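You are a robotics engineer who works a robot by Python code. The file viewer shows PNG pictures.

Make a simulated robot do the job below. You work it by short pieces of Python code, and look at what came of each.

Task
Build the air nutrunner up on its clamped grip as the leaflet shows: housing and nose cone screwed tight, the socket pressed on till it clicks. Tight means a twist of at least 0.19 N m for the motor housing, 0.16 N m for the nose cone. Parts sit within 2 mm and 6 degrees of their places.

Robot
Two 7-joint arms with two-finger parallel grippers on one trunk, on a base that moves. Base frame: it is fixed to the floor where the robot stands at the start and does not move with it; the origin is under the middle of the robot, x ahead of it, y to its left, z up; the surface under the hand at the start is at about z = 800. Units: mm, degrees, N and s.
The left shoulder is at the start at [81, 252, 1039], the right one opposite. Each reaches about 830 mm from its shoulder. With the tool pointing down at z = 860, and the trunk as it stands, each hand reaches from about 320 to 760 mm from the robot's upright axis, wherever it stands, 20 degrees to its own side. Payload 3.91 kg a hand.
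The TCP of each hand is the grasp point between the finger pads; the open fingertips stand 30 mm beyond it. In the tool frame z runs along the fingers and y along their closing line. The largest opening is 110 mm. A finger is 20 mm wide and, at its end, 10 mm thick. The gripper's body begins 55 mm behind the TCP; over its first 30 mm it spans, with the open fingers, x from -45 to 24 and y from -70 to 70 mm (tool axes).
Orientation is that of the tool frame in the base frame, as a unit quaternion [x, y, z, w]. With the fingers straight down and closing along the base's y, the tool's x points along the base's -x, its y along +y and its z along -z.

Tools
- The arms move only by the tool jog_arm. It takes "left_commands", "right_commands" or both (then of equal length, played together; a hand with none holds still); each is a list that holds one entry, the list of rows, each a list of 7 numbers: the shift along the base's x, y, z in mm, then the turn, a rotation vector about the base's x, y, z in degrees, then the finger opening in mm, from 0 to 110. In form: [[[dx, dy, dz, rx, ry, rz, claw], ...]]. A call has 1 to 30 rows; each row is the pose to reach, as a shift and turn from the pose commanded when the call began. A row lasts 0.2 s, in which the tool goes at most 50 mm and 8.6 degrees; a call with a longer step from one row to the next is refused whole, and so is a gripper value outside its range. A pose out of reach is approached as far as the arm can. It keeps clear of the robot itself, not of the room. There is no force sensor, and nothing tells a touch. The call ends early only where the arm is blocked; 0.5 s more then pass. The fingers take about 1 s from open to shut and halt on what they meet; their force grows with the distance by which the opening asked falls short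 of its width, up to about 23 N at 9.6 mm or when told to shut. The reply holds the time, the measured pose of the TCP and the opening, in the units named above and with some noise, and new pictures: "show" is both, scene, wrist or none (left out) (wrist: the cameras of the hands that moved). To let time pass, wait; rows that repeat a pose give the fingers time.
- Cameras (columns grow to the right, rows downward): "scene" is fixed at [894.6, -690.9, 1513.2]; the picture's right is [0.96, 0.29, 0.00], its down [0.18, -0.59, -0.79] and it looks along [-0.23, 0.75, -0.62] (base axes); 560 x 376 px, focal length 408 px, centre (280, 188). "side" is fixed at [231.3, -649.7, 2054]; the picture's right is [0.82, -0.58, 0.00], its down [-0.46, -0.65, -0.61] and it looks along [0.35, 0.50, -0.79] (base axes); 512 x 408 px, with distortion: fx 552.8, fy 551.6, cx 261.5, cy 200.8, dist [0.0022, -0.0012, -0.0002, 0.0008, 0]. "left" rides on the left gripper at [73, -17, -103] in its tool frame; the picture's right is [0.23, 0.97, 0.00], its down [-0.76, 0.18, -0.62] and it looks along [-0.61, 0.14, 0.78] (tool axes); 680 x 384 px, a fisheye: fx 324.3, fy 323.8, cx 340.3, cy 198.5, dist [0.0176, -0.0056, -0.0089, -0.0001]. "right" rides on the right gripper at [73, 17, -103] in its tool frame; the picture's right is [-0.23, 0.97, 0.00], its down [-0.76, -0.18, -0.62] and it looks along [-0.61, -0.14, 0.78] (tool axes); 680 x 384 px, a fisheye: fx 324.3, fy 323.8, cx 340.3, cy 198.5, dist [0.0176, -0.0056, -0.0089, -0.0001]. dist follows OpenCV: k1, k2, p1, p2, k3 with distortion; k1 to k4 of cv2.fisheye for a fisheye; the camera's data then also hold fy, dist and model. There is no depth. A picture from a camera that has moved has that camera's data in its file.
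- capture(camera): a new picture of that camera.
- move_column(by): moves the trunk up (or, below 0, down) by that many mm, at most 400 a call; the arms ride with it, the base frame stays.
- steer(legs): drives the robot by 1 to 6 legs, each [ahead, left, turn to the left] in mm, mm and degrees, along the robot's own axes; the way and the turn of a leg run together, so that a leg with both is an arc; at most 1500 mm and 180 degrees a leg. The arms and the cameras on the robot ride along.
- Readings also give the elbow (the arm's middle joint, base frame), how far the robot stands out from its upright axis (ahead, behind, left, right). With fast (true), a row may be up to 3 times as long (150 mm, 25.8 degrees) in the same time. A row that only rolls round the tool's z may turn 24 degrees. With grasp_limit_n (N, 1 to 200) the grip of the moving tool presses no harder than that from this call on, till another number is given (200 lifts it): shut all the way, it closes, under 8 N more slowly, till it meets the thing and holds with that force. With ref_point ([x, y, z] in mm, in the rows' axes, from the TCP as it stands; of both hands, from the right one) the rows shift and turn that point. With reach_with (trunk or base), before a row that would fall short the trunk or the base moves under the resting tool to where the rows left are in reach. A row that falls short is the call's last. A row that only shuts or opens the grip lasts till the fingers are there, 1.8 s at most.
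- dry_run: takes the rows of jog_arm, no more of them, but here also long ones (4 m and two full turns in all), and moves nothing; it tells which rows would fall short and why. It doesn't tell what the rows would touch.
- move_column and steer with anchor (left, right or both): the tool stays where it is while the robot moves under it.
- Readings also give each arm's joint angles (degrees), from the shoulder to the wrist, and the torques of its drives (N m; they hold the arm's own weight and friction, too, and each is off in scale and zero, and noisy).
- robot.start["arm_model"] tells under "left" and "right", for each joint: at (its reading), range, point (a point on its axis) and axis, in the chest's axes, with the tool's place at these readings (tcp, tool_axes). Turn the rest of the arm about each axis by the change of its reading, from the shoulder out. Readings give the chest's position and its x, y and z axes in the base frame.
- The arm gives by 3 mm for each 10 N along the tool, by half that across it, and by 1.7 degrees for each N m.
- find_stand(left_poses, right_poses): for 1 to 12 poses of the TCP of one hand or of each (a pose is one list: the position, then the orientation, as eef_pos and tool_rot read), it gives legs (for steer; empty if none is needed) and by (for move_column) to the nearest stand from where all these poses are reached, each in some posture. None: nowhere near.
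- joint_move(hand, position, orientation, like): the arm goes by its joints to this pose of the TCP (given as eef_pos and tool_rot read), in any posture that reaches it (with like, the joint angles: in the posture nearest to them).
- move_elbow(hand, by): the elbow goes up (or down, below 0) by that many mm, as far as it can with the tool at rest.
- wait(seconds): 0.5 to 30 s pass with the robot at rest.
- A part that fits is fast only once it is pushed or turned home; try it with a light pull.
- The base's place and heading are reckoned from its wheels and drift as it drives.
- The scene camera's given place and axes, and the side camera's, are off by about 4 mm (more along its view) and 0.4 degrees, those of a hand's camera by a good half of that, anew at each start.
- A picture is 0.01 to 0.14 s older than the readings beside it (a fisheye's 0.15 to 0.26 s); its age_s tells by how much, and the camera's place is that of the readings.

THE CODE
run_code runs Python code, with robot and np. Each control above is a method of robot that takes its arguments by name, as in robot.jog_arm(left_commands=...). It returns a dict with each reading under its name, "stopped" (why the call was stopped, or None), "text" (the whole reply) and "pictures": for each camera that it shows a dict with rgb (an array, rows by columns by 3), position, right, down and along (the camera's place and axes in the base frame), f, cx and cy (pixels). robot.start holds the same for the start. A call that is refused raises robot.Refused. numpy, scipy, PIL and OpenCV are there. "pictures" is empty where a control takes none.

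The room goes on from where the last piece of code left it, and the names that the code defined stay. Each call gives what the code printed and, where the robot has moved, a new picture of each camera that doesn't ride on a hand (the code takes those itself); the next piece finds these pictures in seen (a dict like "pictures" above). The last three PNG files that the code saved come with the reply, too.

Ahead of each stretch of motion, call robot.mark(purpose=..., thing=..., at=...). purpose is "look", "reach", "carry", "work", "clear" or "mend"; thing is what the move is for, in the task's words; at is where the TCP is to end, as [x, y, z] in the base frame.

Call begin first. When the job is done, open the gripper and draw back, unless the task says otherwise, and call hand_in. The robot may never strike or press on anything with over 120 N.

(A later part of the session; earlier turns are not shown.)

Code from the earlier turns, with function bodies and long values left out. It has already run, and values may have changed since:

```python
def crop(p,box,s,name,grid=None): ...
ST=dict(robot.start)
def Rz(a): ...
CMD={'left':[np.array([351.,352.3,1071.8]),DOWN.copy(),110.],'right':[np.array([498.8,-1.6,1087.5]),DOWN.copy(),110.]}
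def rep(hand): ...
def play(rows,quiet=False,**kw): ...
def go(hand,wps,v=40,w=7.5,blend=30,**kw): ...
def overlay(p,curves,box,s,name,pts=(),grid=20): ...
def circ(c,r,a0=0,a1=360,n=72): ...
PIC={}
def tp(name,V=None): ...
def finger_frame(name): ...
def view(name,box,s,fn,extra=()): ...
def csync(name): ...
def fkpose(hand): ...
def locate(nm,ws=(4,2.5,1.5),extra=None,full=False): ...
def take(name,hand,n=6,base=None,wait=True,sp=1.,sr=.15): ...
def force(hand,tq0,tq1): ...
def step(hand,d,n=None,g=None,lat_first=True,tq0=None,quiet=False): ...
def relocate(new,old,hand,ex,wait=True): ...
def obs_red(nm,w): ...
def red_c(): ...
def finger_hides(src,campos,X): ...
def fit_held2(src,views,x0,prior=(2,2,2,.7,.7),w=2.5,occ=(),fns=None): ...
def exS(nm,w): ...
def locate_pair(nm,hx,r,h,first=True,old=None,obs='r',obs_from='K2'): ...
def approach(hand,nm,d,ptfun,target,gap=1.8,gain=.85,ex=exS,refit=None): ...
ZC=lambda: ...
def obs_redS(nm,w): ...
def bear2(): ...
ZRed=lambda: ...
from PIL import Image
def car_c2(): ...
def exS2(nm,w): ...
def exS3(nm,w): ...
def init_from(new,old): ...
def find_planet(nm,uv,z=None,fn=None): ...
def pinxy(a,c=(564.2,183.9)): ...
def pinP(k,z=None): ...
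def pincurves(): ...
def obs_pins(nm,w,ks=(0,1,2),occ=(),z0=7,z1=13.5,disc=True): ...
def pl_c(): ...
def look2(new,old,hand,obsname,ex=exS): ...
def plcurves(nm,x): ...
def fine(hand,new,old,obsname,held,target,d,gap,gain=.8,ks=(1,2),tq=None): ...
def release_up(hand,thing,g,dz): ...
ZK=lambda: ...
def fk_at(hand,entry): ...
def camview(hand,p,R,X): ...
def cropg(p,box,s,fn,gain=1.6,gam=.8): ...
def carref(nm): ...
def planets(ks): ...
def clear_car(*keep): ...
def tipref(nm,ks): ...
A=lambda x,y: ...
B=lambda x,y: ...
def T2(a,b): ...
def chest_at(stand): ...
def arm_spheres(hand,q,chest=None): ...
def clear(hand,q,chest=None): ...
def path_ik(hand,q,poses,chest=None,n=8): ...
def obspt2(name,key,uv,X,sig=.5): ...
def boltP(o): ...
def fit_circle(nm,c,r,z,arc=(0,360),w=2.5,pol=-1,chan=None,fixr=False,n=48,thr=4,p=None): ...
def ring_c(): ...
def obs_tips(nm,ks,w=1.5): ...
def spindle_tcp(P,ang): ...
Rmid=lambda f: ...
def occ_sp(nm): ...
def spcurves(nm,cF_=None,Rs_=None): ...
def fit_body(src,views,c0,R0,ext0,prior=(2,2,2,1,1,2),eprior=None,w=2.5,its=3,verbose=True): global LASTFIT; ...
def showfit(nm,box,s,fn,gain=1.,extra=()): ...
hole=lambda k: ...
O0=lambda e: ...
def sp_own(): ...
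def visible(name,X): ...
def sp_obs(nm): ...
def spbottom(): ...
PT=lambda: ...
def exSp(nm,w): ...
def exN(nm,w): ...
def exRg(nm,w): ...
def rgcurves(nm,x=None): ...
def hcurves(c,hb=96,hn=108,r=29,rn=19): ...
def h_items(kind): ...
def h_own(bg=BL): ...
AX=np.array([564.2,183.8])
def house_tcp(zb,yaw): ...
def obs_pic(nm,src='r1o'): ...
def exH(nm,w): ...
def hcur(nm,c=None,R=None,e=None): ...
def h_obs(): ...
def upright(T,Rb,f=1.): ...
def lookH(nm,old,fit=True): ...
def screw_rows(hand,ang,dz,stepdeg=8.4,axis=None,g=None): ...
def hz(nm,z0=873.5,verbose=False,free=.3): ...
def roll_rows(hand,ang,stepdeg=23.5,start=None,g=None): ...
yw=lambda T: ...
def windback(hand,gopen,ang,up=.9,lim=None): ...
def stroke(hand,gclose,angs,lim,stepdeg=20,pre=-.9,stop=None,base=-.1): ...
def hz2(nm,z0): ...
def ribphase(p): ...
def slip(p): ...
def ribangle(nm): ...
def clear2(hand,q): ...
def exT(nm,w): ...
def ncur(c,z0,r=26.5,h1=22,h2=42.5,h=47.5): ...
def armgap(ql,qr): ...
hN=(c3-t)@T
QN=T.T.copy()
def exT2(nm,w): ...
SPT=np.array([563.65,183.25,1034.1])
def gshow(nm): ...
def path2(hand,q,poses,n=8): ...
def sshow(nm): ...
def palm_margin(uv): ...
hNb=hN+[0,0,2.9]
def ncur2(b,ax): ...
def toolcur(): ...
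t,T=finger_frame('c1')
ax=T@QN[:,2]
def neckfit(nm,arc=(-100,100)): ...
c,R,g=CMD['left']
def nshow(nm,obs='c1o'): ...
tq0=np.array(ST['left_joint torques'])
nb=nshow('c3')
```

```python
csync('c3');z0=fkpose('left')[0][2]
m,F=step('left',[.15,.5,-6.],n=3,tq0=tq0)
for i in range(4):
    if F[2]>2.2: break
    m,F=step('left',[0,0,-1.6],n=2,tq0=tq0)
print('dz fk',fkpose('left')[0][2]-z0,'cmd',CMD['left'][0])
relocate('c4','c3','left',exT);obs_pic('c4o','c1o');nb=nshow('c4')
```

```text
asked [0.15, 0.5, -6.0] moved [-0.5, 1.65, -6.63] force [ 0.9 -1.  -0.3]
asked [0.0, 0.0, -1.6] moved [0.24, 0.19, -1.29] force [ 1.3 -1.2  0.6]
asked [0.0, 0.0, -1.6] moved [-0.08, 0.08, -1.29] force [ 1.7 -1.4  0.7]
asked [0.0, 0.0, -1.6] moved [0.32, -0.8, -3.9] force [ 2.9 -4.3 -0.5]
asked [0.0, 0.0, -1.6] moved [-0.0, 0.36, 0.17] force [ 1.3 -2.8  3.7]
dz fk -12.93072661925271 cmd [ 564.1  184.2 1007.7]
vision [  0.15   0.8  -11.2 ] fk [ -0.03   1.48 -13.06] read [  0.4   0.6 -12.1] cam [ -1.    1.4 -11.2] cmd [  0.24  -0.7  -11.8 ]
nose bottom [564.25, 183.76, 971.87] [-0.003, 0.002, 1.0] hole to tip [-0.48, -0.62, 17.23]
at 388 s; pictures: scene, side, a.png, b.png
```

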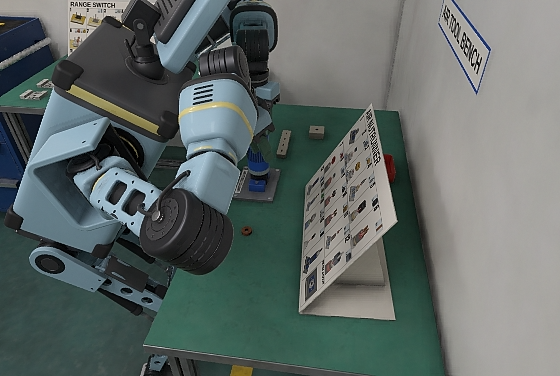

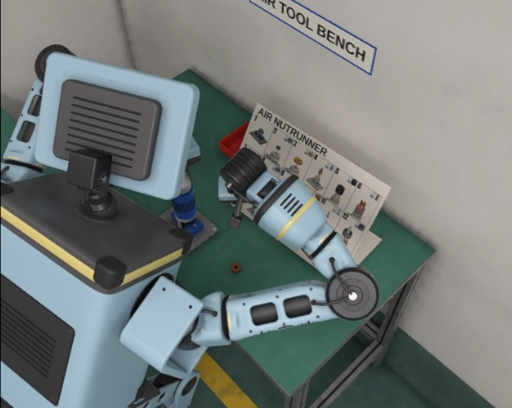

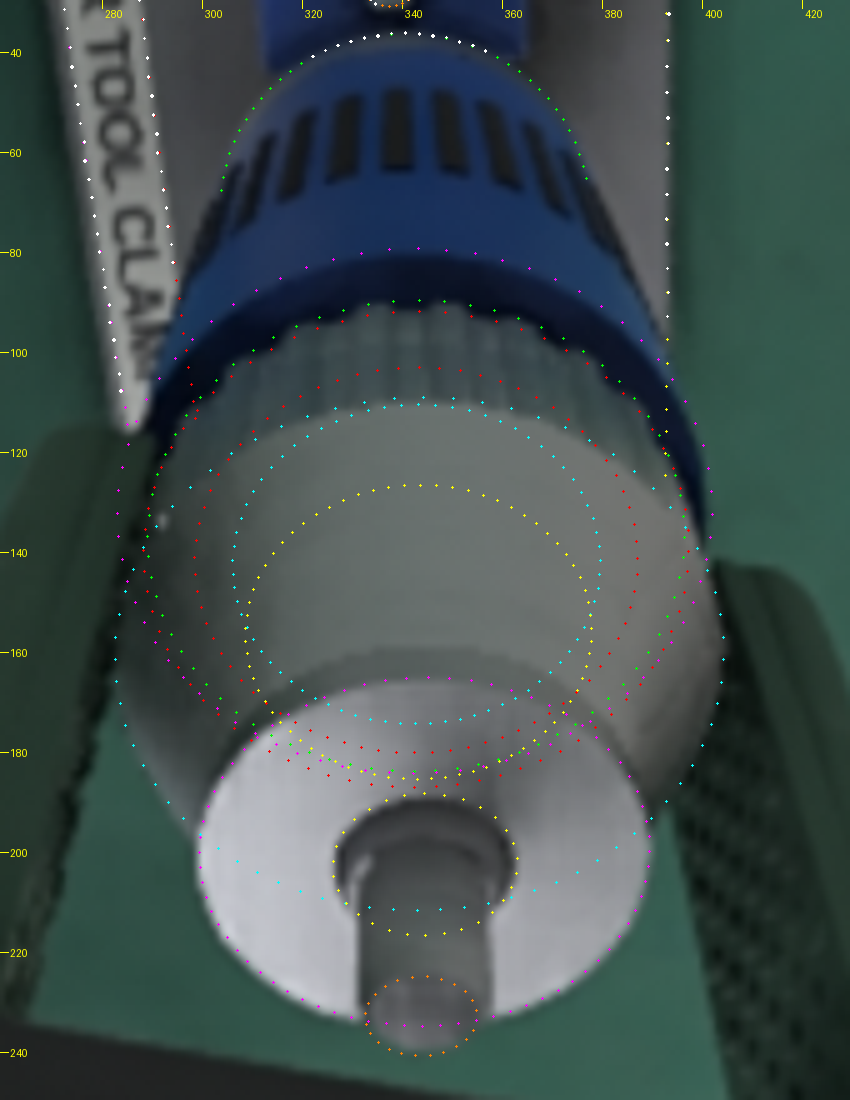

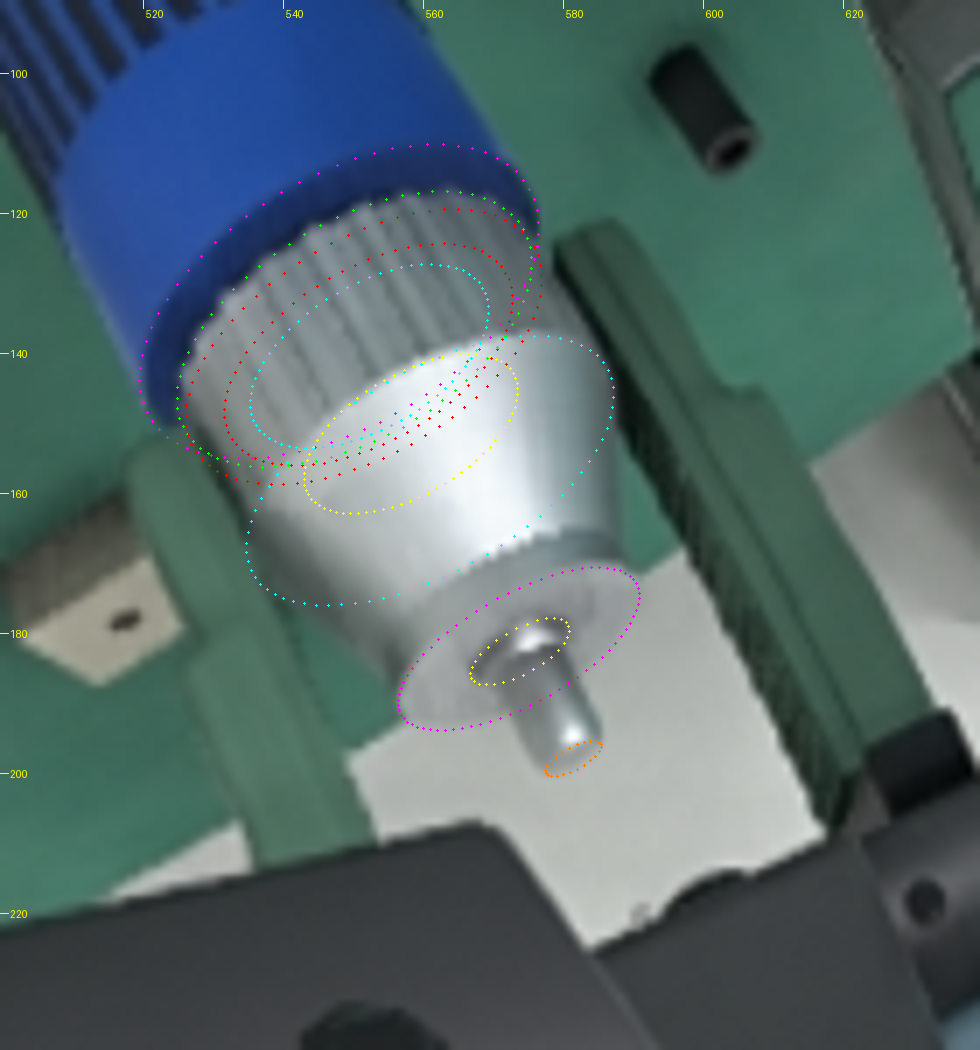

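```python
def nz(nm,z0):
    it=[('c',lambda e:(0,0,47.4),lambda e:16.4,(95,150),dict()),('c',lambda e:(0,0,47.4),lambda e:16.4,(210,265),dict()),('c',lambda e:(0,0,22.4),lambda e:26,(-35,35),dict(pol=-1)),('c',lambda e:(0,0,.3),lambda e:26,(-50,50),dict(chan=(-1,0,0)))]
    c,R,e=fit_body(None,{nm:it},np.r_[564.0,183.6,z0],np.eye(3),[0.],eprior=[1e-3],prior=(.05,.05,5,1e-3,1e-3,1e-3),verbose=False,w=2.5);return round(c[2],2),[len(a) for a in LASTFIT[nm][1]]
print(nz('c4o',972))
c,R,g=CMD['left'];CMD['left'][0]=c+[.15,-.25,0];axn=(CMD['left'][0]+R@hN)[:2];print(axn)
robot.mark(purpose='work',thing='nose cone: screw it on',at=(CMD['left'][0]-[0,0,4.5]).round(1).tolist())
play({'left':screw_rows('left',84,-.5,axis=axn)});print('t7',ST['left_joint torques'][6],'F',force('left',tq0,np.array(ST['left_joint torques'])))
if abs(ST['left_joint torques'][6]-tq0[6])<.15:
    play({'left':screw_rows('left',228,-.9,axis=axn)});print('t7',ST['left_joint torques'][6],'F',force('left',tq0,np.array(ST['left_joint torques'])))
obs_pic('c5o','c1o');print(nz('c5o',971),tq0[6]);showfit('c5o',(500,90,640,240),7,'b.png')
```

```text
(np.float64(971.79), [12, 12, 25, 36])
[564.3 183.3]
left t 390.5 pos [ 566.   183.  1005.4] meas-cmd [1.06, -0.45, -1.84] drot [-0.37, 0.16, 0.43] open 50.9 q [143.0, 17.0, -82.0, 111.0, -67.0, 95.0, 74.0]
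t7 -0.15 F [4.9 0.3 4.9]
left t 396.4 pos [ 565.4  183.4 1004.9] meas-cmd [1.63, -0.22, -1.44] drot [-0.28, -0.37, 0.36] open 50.9 q [137.0, 17.0, -77.0, 112.0, -71.0, 100.0, -152.0]
t7 -0.19 F [ 7.8 -0.3  3.2]
(np.float64(970.0), [12, 8, 23, 33]) -0.09
at 396 s; pictures: scene, side, b.png
```

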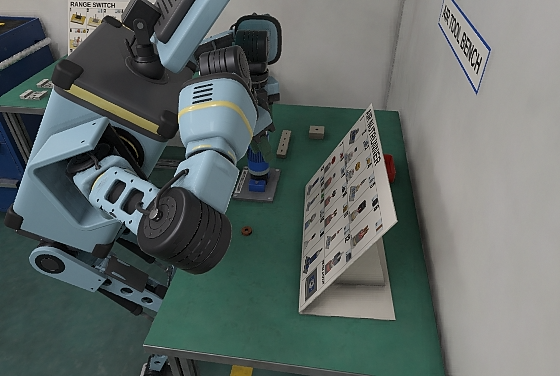

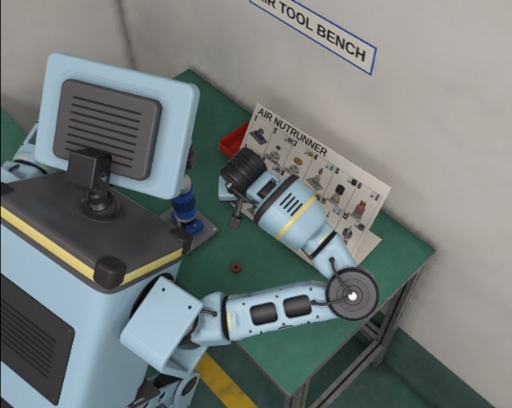

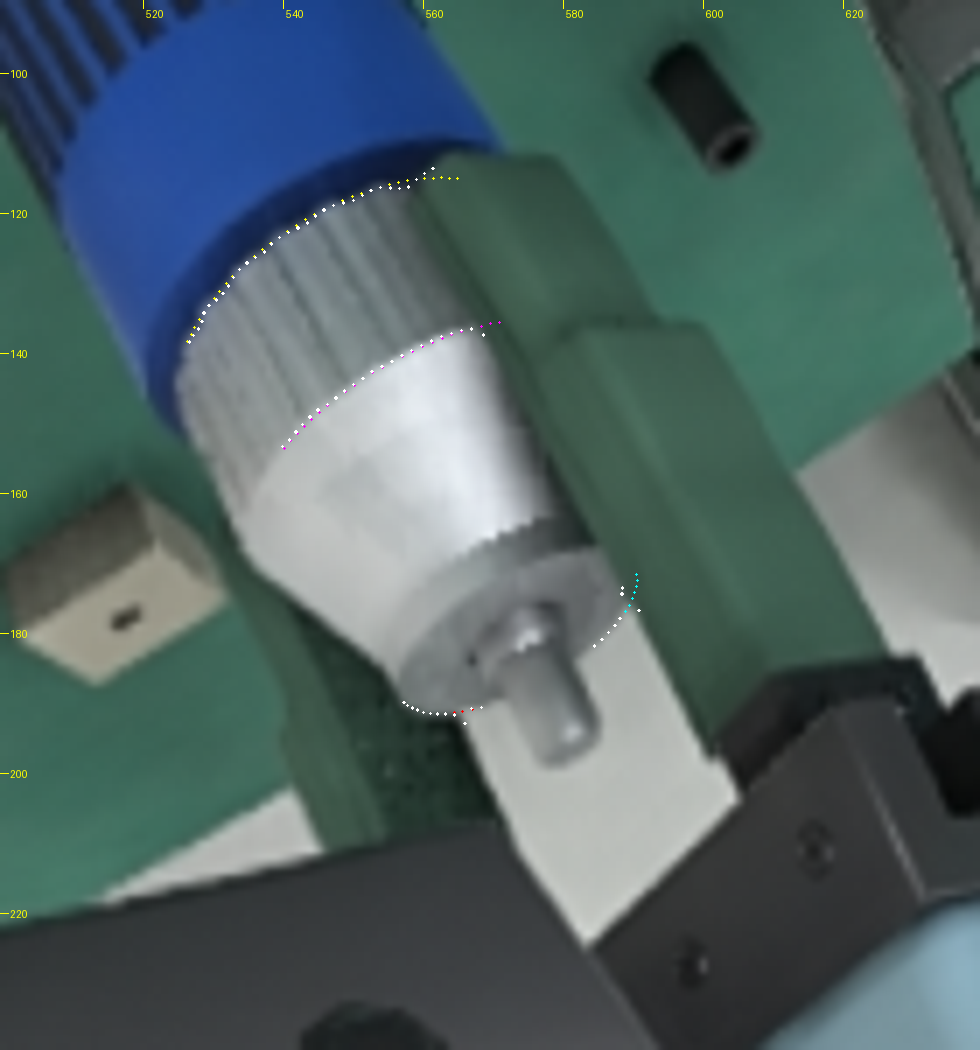

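```python
relocate('c5','c4','left',exT);t,T=finger_frame('c5');print(t,np.degrees(T[:2,2]),CMD['left'][0],np.degrees(CMD['left'][1][:2,2]))
itN3=[('c',lambda e:(0,0,44.5),lambda e:16.4,(70,150),dict(pol=-1)),('c',lambda e:(0,0,44.5),lambda e:16.4,(210,290),dict(pol=-1)),('c',lambda e:(0,0,44.5),lambda e:6.7,(-100,100),dict(pol=1)),('c',lambda e:(0,0,19.5),lambda e:26,(-60,60),dict(pol=-1)),('c',lambda e:(0,0,-2.2),lambda e:26,(-50,50),dict(chan=(-1,0,0)))]
for nm in ['c3','c4','c5']:
    h,Q,_=fit_body(nm,{nm:itN3},hN,QN,[0.],prior=(1,1,1,1,1,.01),eprior=[.01]);t,T=finger_frame(nm);print(nm,h,t+T@h,np.degrees((T@Q)[:2,2]))
showfit('c5',(250,20,440,260),4,'a.png',1.3,extra=[circ(np.r_[AX,967.6],29.5),circ(SPT,3.7,n=24)])
a=np.array(crop(PIC['c4o'],(500,90,640,240),5,'t.png',20));b=np.array(crop(PIC['c5o'],(500,90,640,240),5,'t.png',20));Image.fromarray(np.hstack([a,b])).save('b.png')
```

```text
vision [-1.29  0.28 -1.35] fk [ 1.01 -1.38 -0.97] read [-0.3  0.2 -0.9] cam [-53.5 -31.8  -1.7] cmd [-0.29 -0.54 -1.4 ]
[ 562.8  184.8 1007.6] [ 0.4 -0.3] [ 563.8  183.6 1006.3] [0.  0.1]
body d [-0.42, 0.06, -0.13, 0.09, 0.45, -0.0] ext [0.0] sd [0.13, 0.17, 0.13, 0.24, 0.2, 0.01, 0.01] [('c3', 17, -0.02), ('c3', 18, 0.02), ('c3', 18, 0.01), ('c3', 40, -0.03), ('c3', 36, 0.47)]
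c3 [-1.1  0.2 34.3] [564.  182.6 985.8] [-0.   0.5]
body d [-0.68, 0.15, -0.43, 0.1, 0.23, 0.0] ext [0.0] sd [0.13, 0.17, 0.13, 0.24, 0.21, 0.01, 0.01] [('c4', 17, -0.01), ('c4', 18, 0.07), ('c4', 18, 0.03), ('c4', 40, -0.02), ('c4', 36, 0.19)]
c4 [-1.3  0.2 34.6] [564.2 183.1 974.3] [-0.1  0.4]
body d [-0.71, 0.29, -0.35, 0.13, 0.2, -0.0] ext [0.0] sd [0.13, 0.17, 0.15, 0.24, 0.2, 0.01, 0.01] [('c5', 17, -0.01), ('c5', 6, 0.01), ('c5', 18, 0.06), ('c5', 35, -0.03), ('c5', 36, 0.15)]
c5 [-1.4  0.1 34.5] [564.  183.5 973.1] [-0.5  0.6]
at 397 s; pictures: scene, side, a.png, t.png, b.png
```

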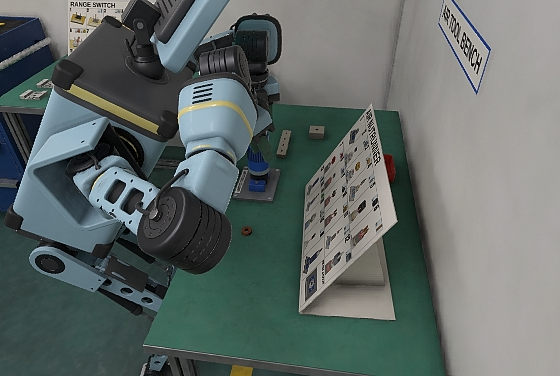

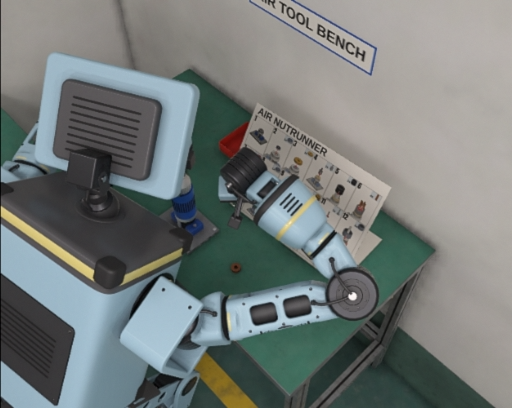

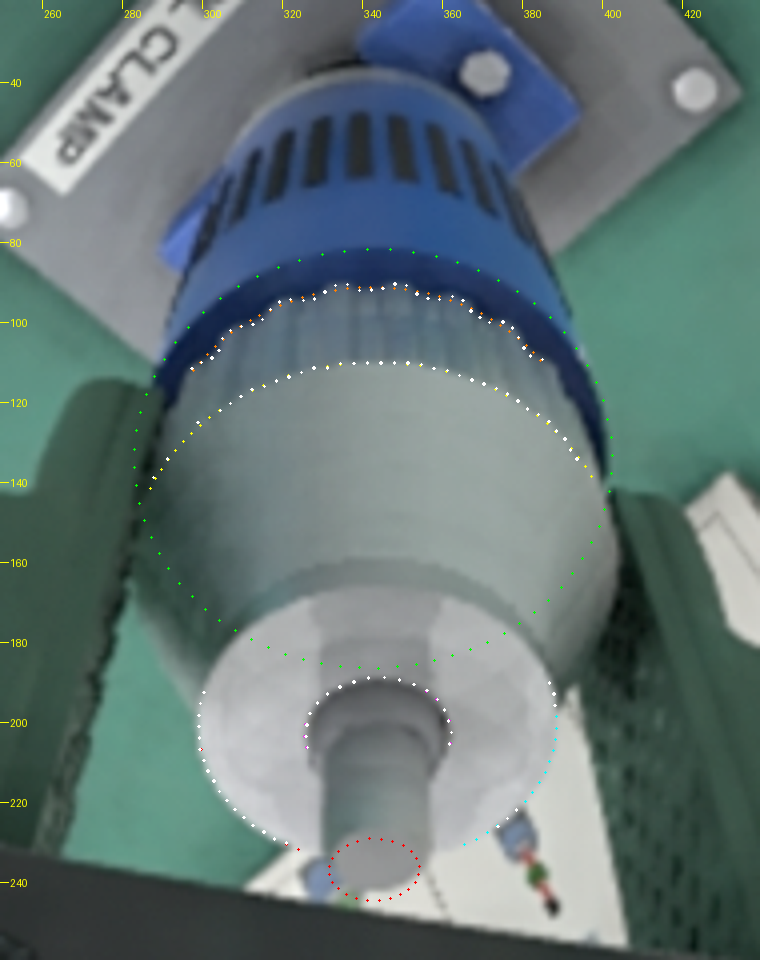

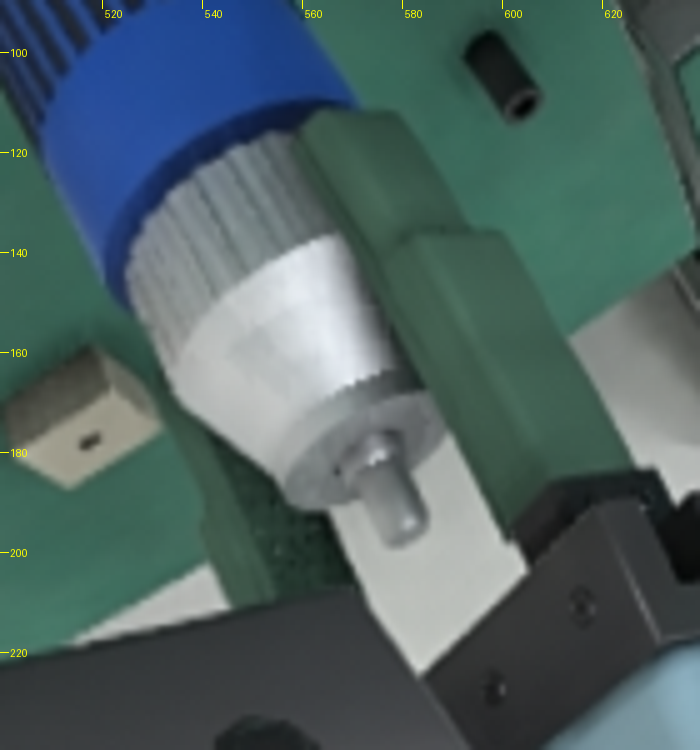

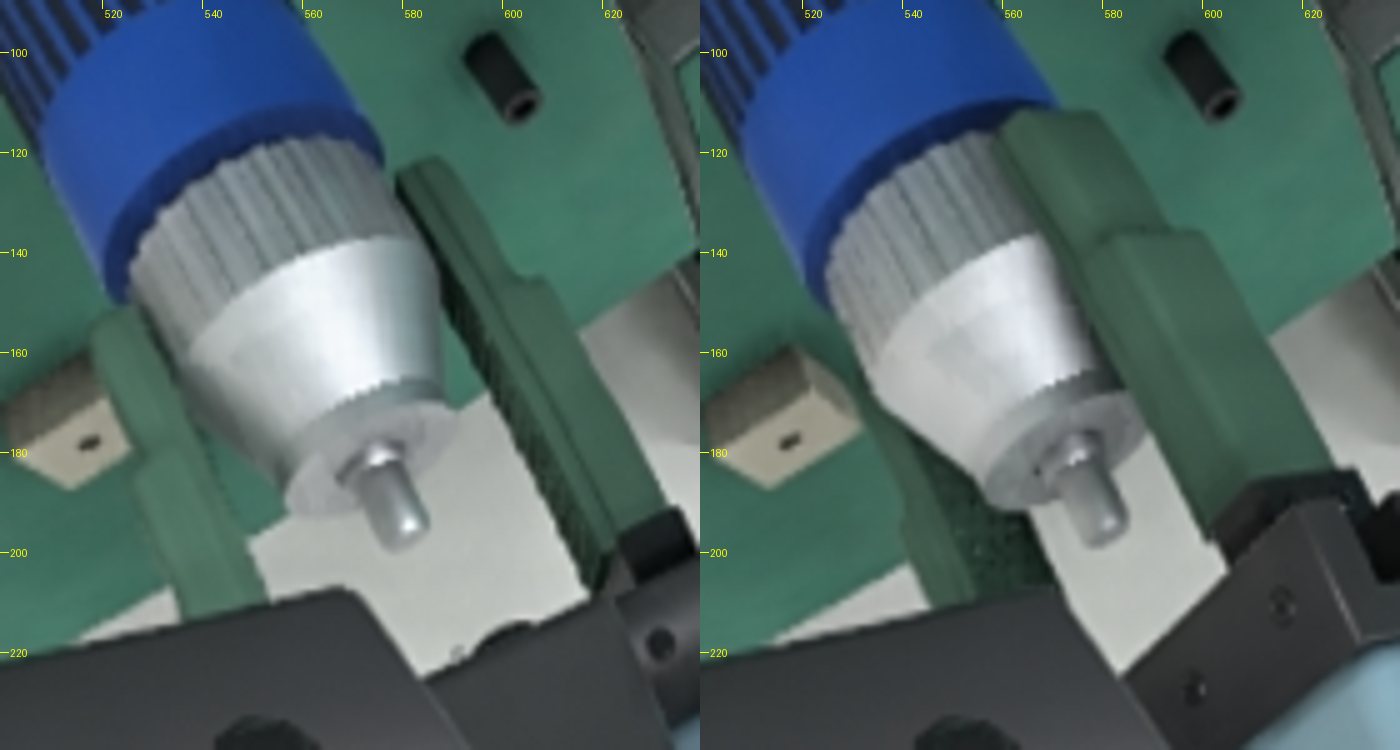

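```python
c,R,g=CMD['left'];w=ST['left_opening']
c2=np.r_[564.3,183.2,c[2]+1.0]
rows=[(c,R,w+7),(c2,R@Rz(-8),66)];rows+=roll_rows('left',-307,start=rows[-1])
play({'left':rows})
relocate('c6','c4','left',exT);obs_pic('c6o','c1o');print('free height',nz('c6o',970));t,T=finger_frame('c6')
h,Q,_=fit_body('c6',{'c6':itN3},np.array([-.7,0,35.]),T.T,[0.],prior=(1,1,1,.3,.3,.01),eprior=[.01]);print(h,t+T@h,t,np.degrees(T[:2,2]))
showfit('c6',(250,20,440,260),4,'a.png',1.3);print(ST['left_joint torques'])
```

```text
left t 400.8 pos [ 565.9  183.1 1005.7] meas-cmd [1.6, -0.1, -1.64] drot [-0.01, -0.04, 0.49] open 66.1 q [157.0, 18.0, -97.0, 112.0, -59.0, 82.0, 155.0]
vision [-0.71  0.09 -2.43] fk [-0.58 -1.22 -1.14] read [ 0.2 -0.5  0. ] cam [-4.7 -0.7 -2.2] cmd [ 0.24 -0.96 -0.4 ]
free height (np.float64(970.4), [11, 9, 25, 36])
body d [0.7, -0.32, 1.28, -0.6, -0.04, 0.0] ext [0.0] sd [0.13, 0.13, 0.13, 0.22, 0.18, 0.01, 0.01] [('c6', 16, -0.0), ('c6', 18, 0.02), ('c6', 18, -0.07), ('c6', 41, 0.04), ('c6', 36, 0.15)]
[-1.   0.7 33.7] [564.  183.6 972.8] [ 563.4  184.6 1006.5] [0. 0.]
[13.59, 1.49, 7.87, -4.36, 0.02, 0.12, -0.18]
at 401 s; pictures: scene, side, a.png
```

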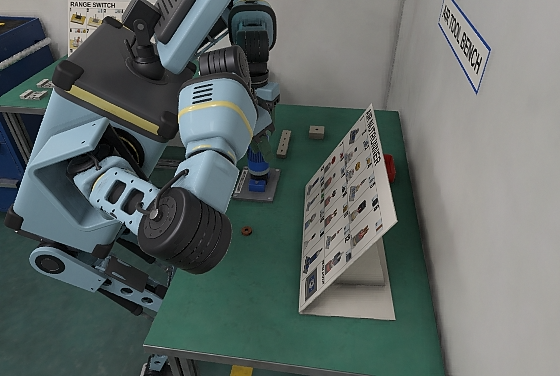

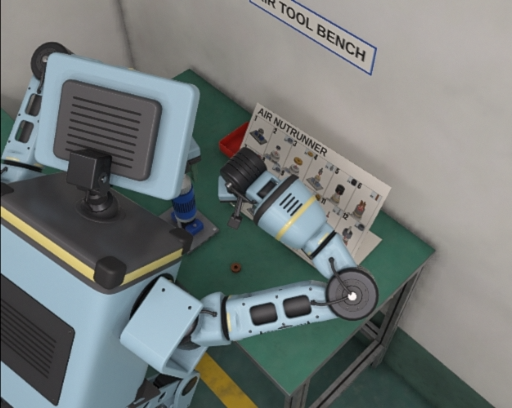

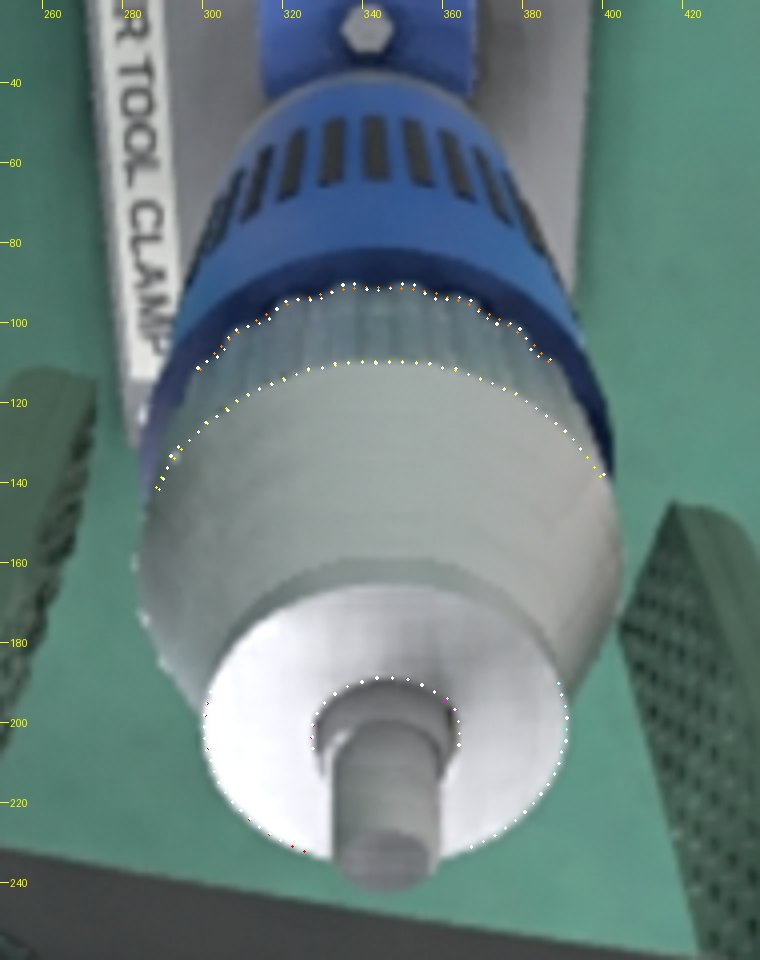

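```python
CMD['left'][0]=CMD['left'][0]+[.5,-.4,0]
d=stroke('left',40,[160,155],14,stepdeg=20,pre=-.9,stop=.16,base=-.12)
obs_pic('c7o','c1o');print(nz('c7o',969));showfit('c7o',(500,90,640,240),7,'b.png')
```

```text
grip 51.1 t7 -0.15
160 t7 -0.13 q7 2.6
315 t7 -0.17 q7 -151.4
(np.float64(969.2), [11, 8, 22, 31])
at 406 s; pictures: scene, side, b.png
```

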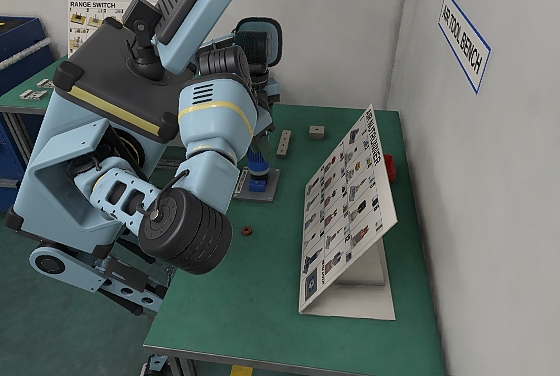

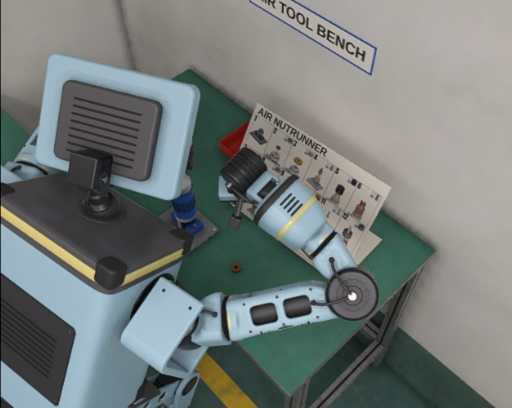

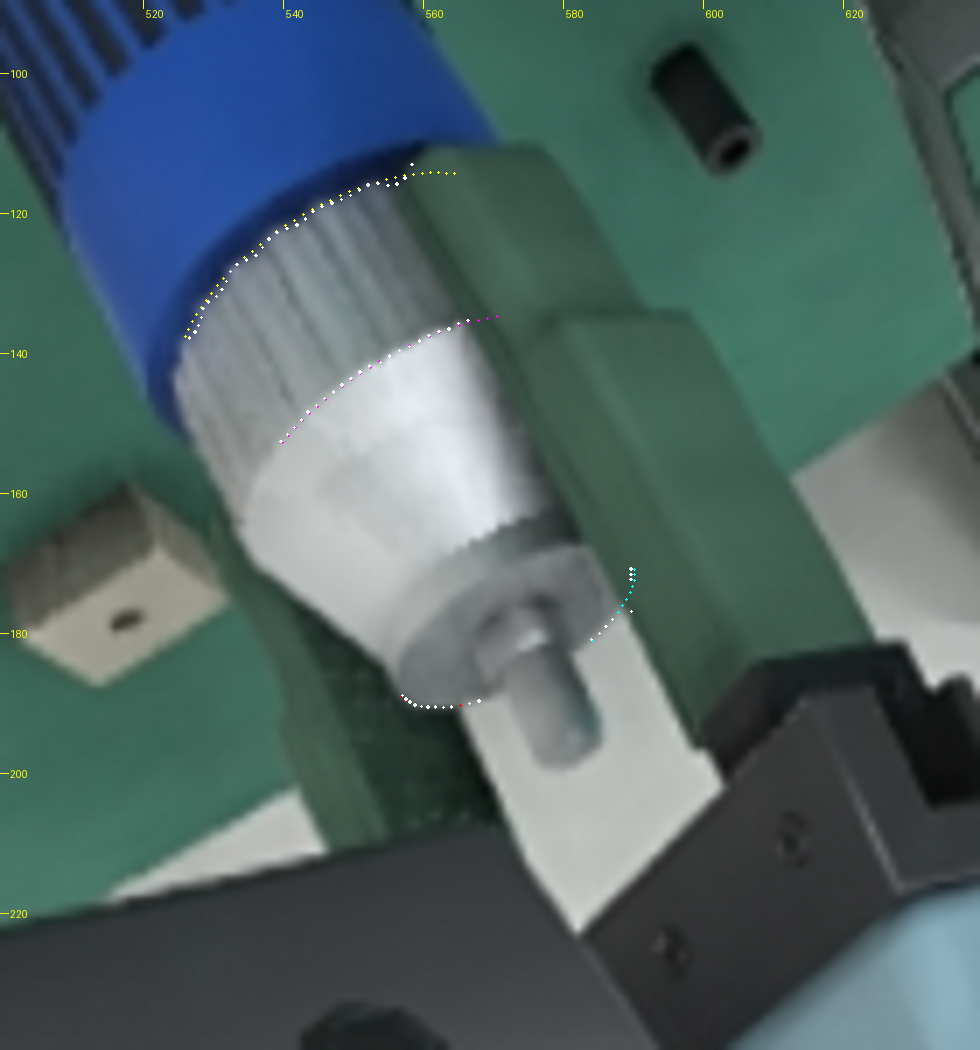

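```python
windback('left',66,315,up=.9);rep('left');print(ST['left_joint torques'][6])
d=stroke('left',40,[135,60,60,60],200,stepdeg=20,pre=-.9,stop=.15,base=-.14)
obs_pic('c8o','c1o');print(nz('c8o',968));showfit('c8o',(500,90,640,240),7,'b.png')
```

```text
left t 410.3 pos [ 566.   181.9 1005.1] meas-cmd [1.2, -0.9, -2.24] drot [-0.34, -0.19, 0.49] open 66.3 q [158.0, 18.0, -98.0, 112.0, -58.0, 82.0, 154.0]
-0.15
grip 51.1 t7 -0.15
135 t7 -0.17 q7 27.3
195 t7 -0.15 q7 -32.7
255 t7 -0.11 q7 -92.8
315 t7 -0.18 q7 -152.1
(np.float64(967.71), [11, 8, 23, 32])
at 416 s; pictures: scene, side, b.png
```

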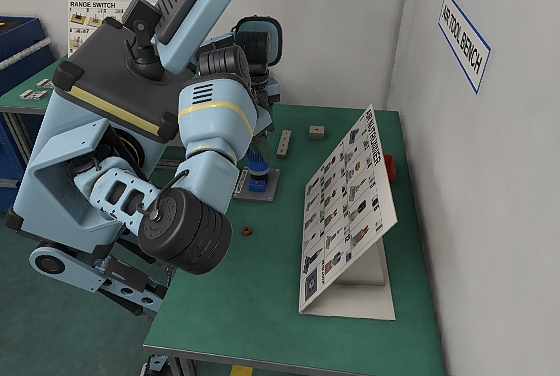

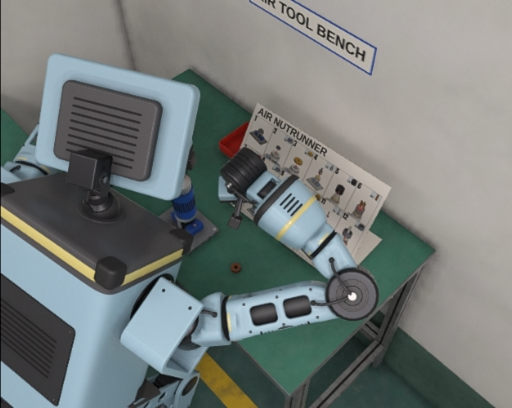

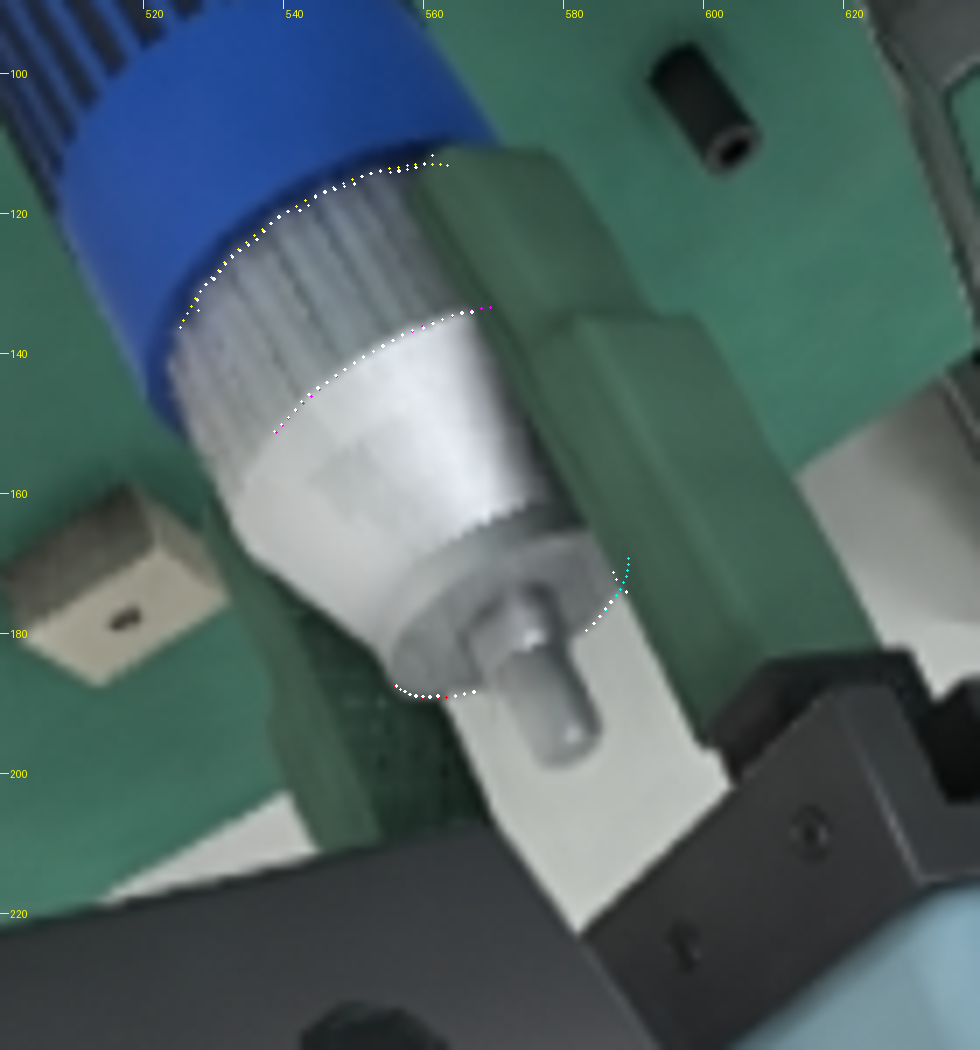

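```python
windback('left',66,315,up=.5);print(ST['left_joint torques'][6])
d=stroke('left',40,[48,44,44,44,44,44,44],200,stepdeg=22,pre=-.8,stop=.12,base=-.15)
obs_pic('c9o','c1o');print(nz('c9o',967));showfit('c9o',(500,90,640,240),7,'b.png')
```

```text
-0.13
grip 51.4 t7 -0.13
48 t7 -0.2 q7 111.0
92 t7 -0.12 q7 69.0
136 t7 -0.46 q7 26.8
(np.float64(967.82), [12, 11, 25, 36])
at 423 s; pictures: scene, side, b.png
```

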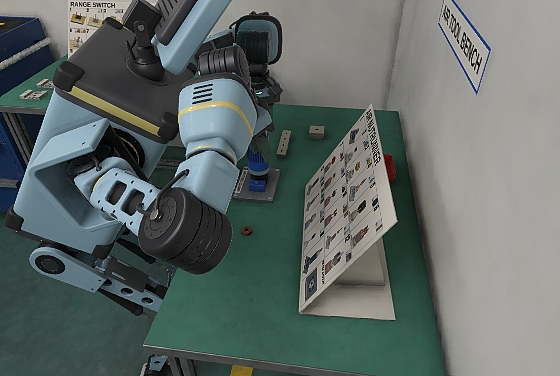

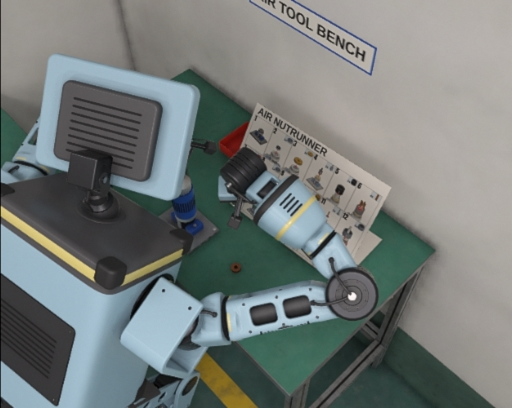

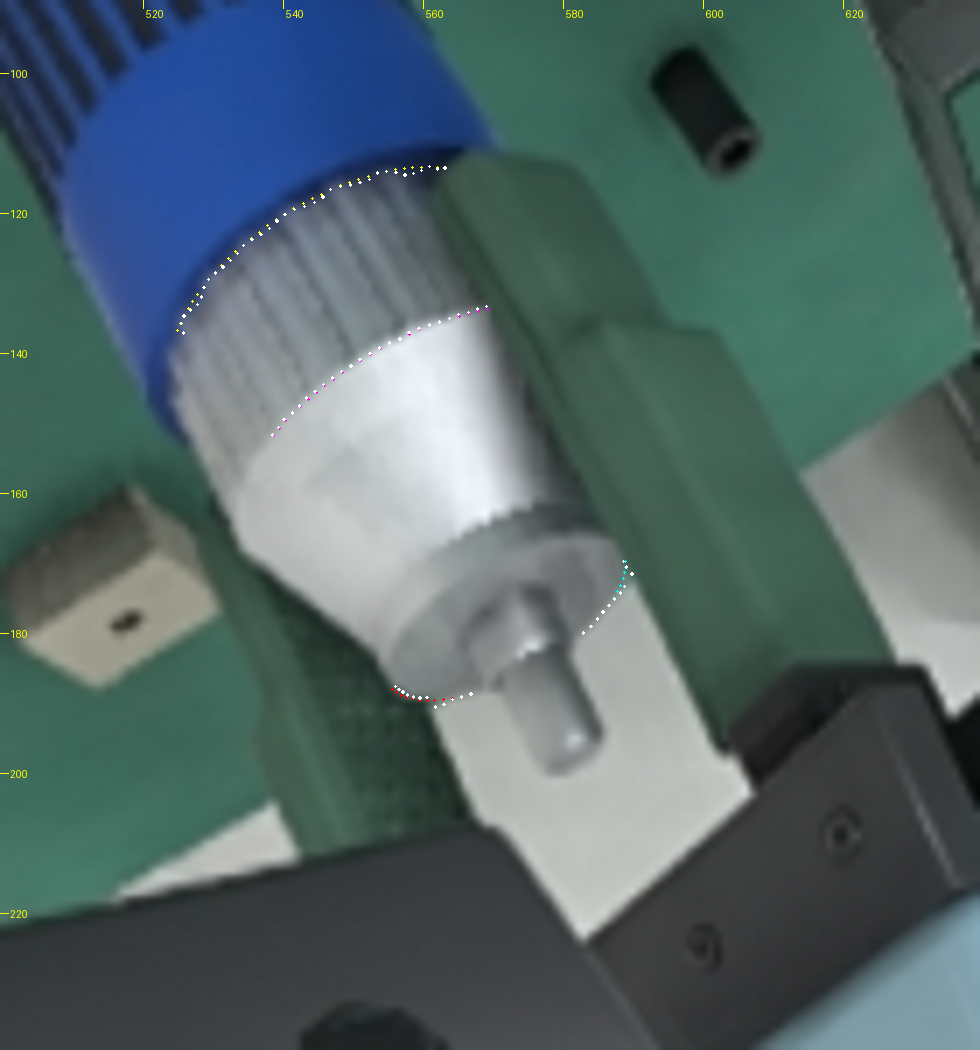

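```python
play({'left':roll_rows('left',10,5)});print(ST['left_joint torques'],ST['left_joint angles'][6],ST['left_opening'])
take('c10','left');print(ST['left_joint torques'][6]);obs_pic('c10o','c1o');print(nz('c10o',967.5))
a=np.array(crop(PIC['c9o'],(500,90,640,240),5,'t.png',20));b=np.array(crop(PIC['c10o'],(500,90,640,240),5,'t.png',20));Image.fromarray(np.hstack([a,b])).save('b.png')
Image.fromarray(PIC['c10']['rgb']).resize((1360,768),Image.BICUBIC).save('a.png')
print(yw(CMD['left'][1]),CMD['left'][0])
```

```text
left t 424.3 pos [ 566.3  182.1 1004. ] meas-cmd [1.5, -0.7, -2.14] drot [0.09, 0.34, 0.75] open 50.9 q [138.0, 16.0, -77.0, 111.0, -70.0, 101.0, 17.0]
[14.36, -0.12, 8.04, -1.95, 0.03, 0.15, -0.39] 17.1 50.9
-0.35
(np.float64(967.41), [11, 11, 25, 36])
118.73253951432481 [ 564.8  182.8 1006.1]
at 425 s; pictures: scene, side, t.png, b.png, a.png
```

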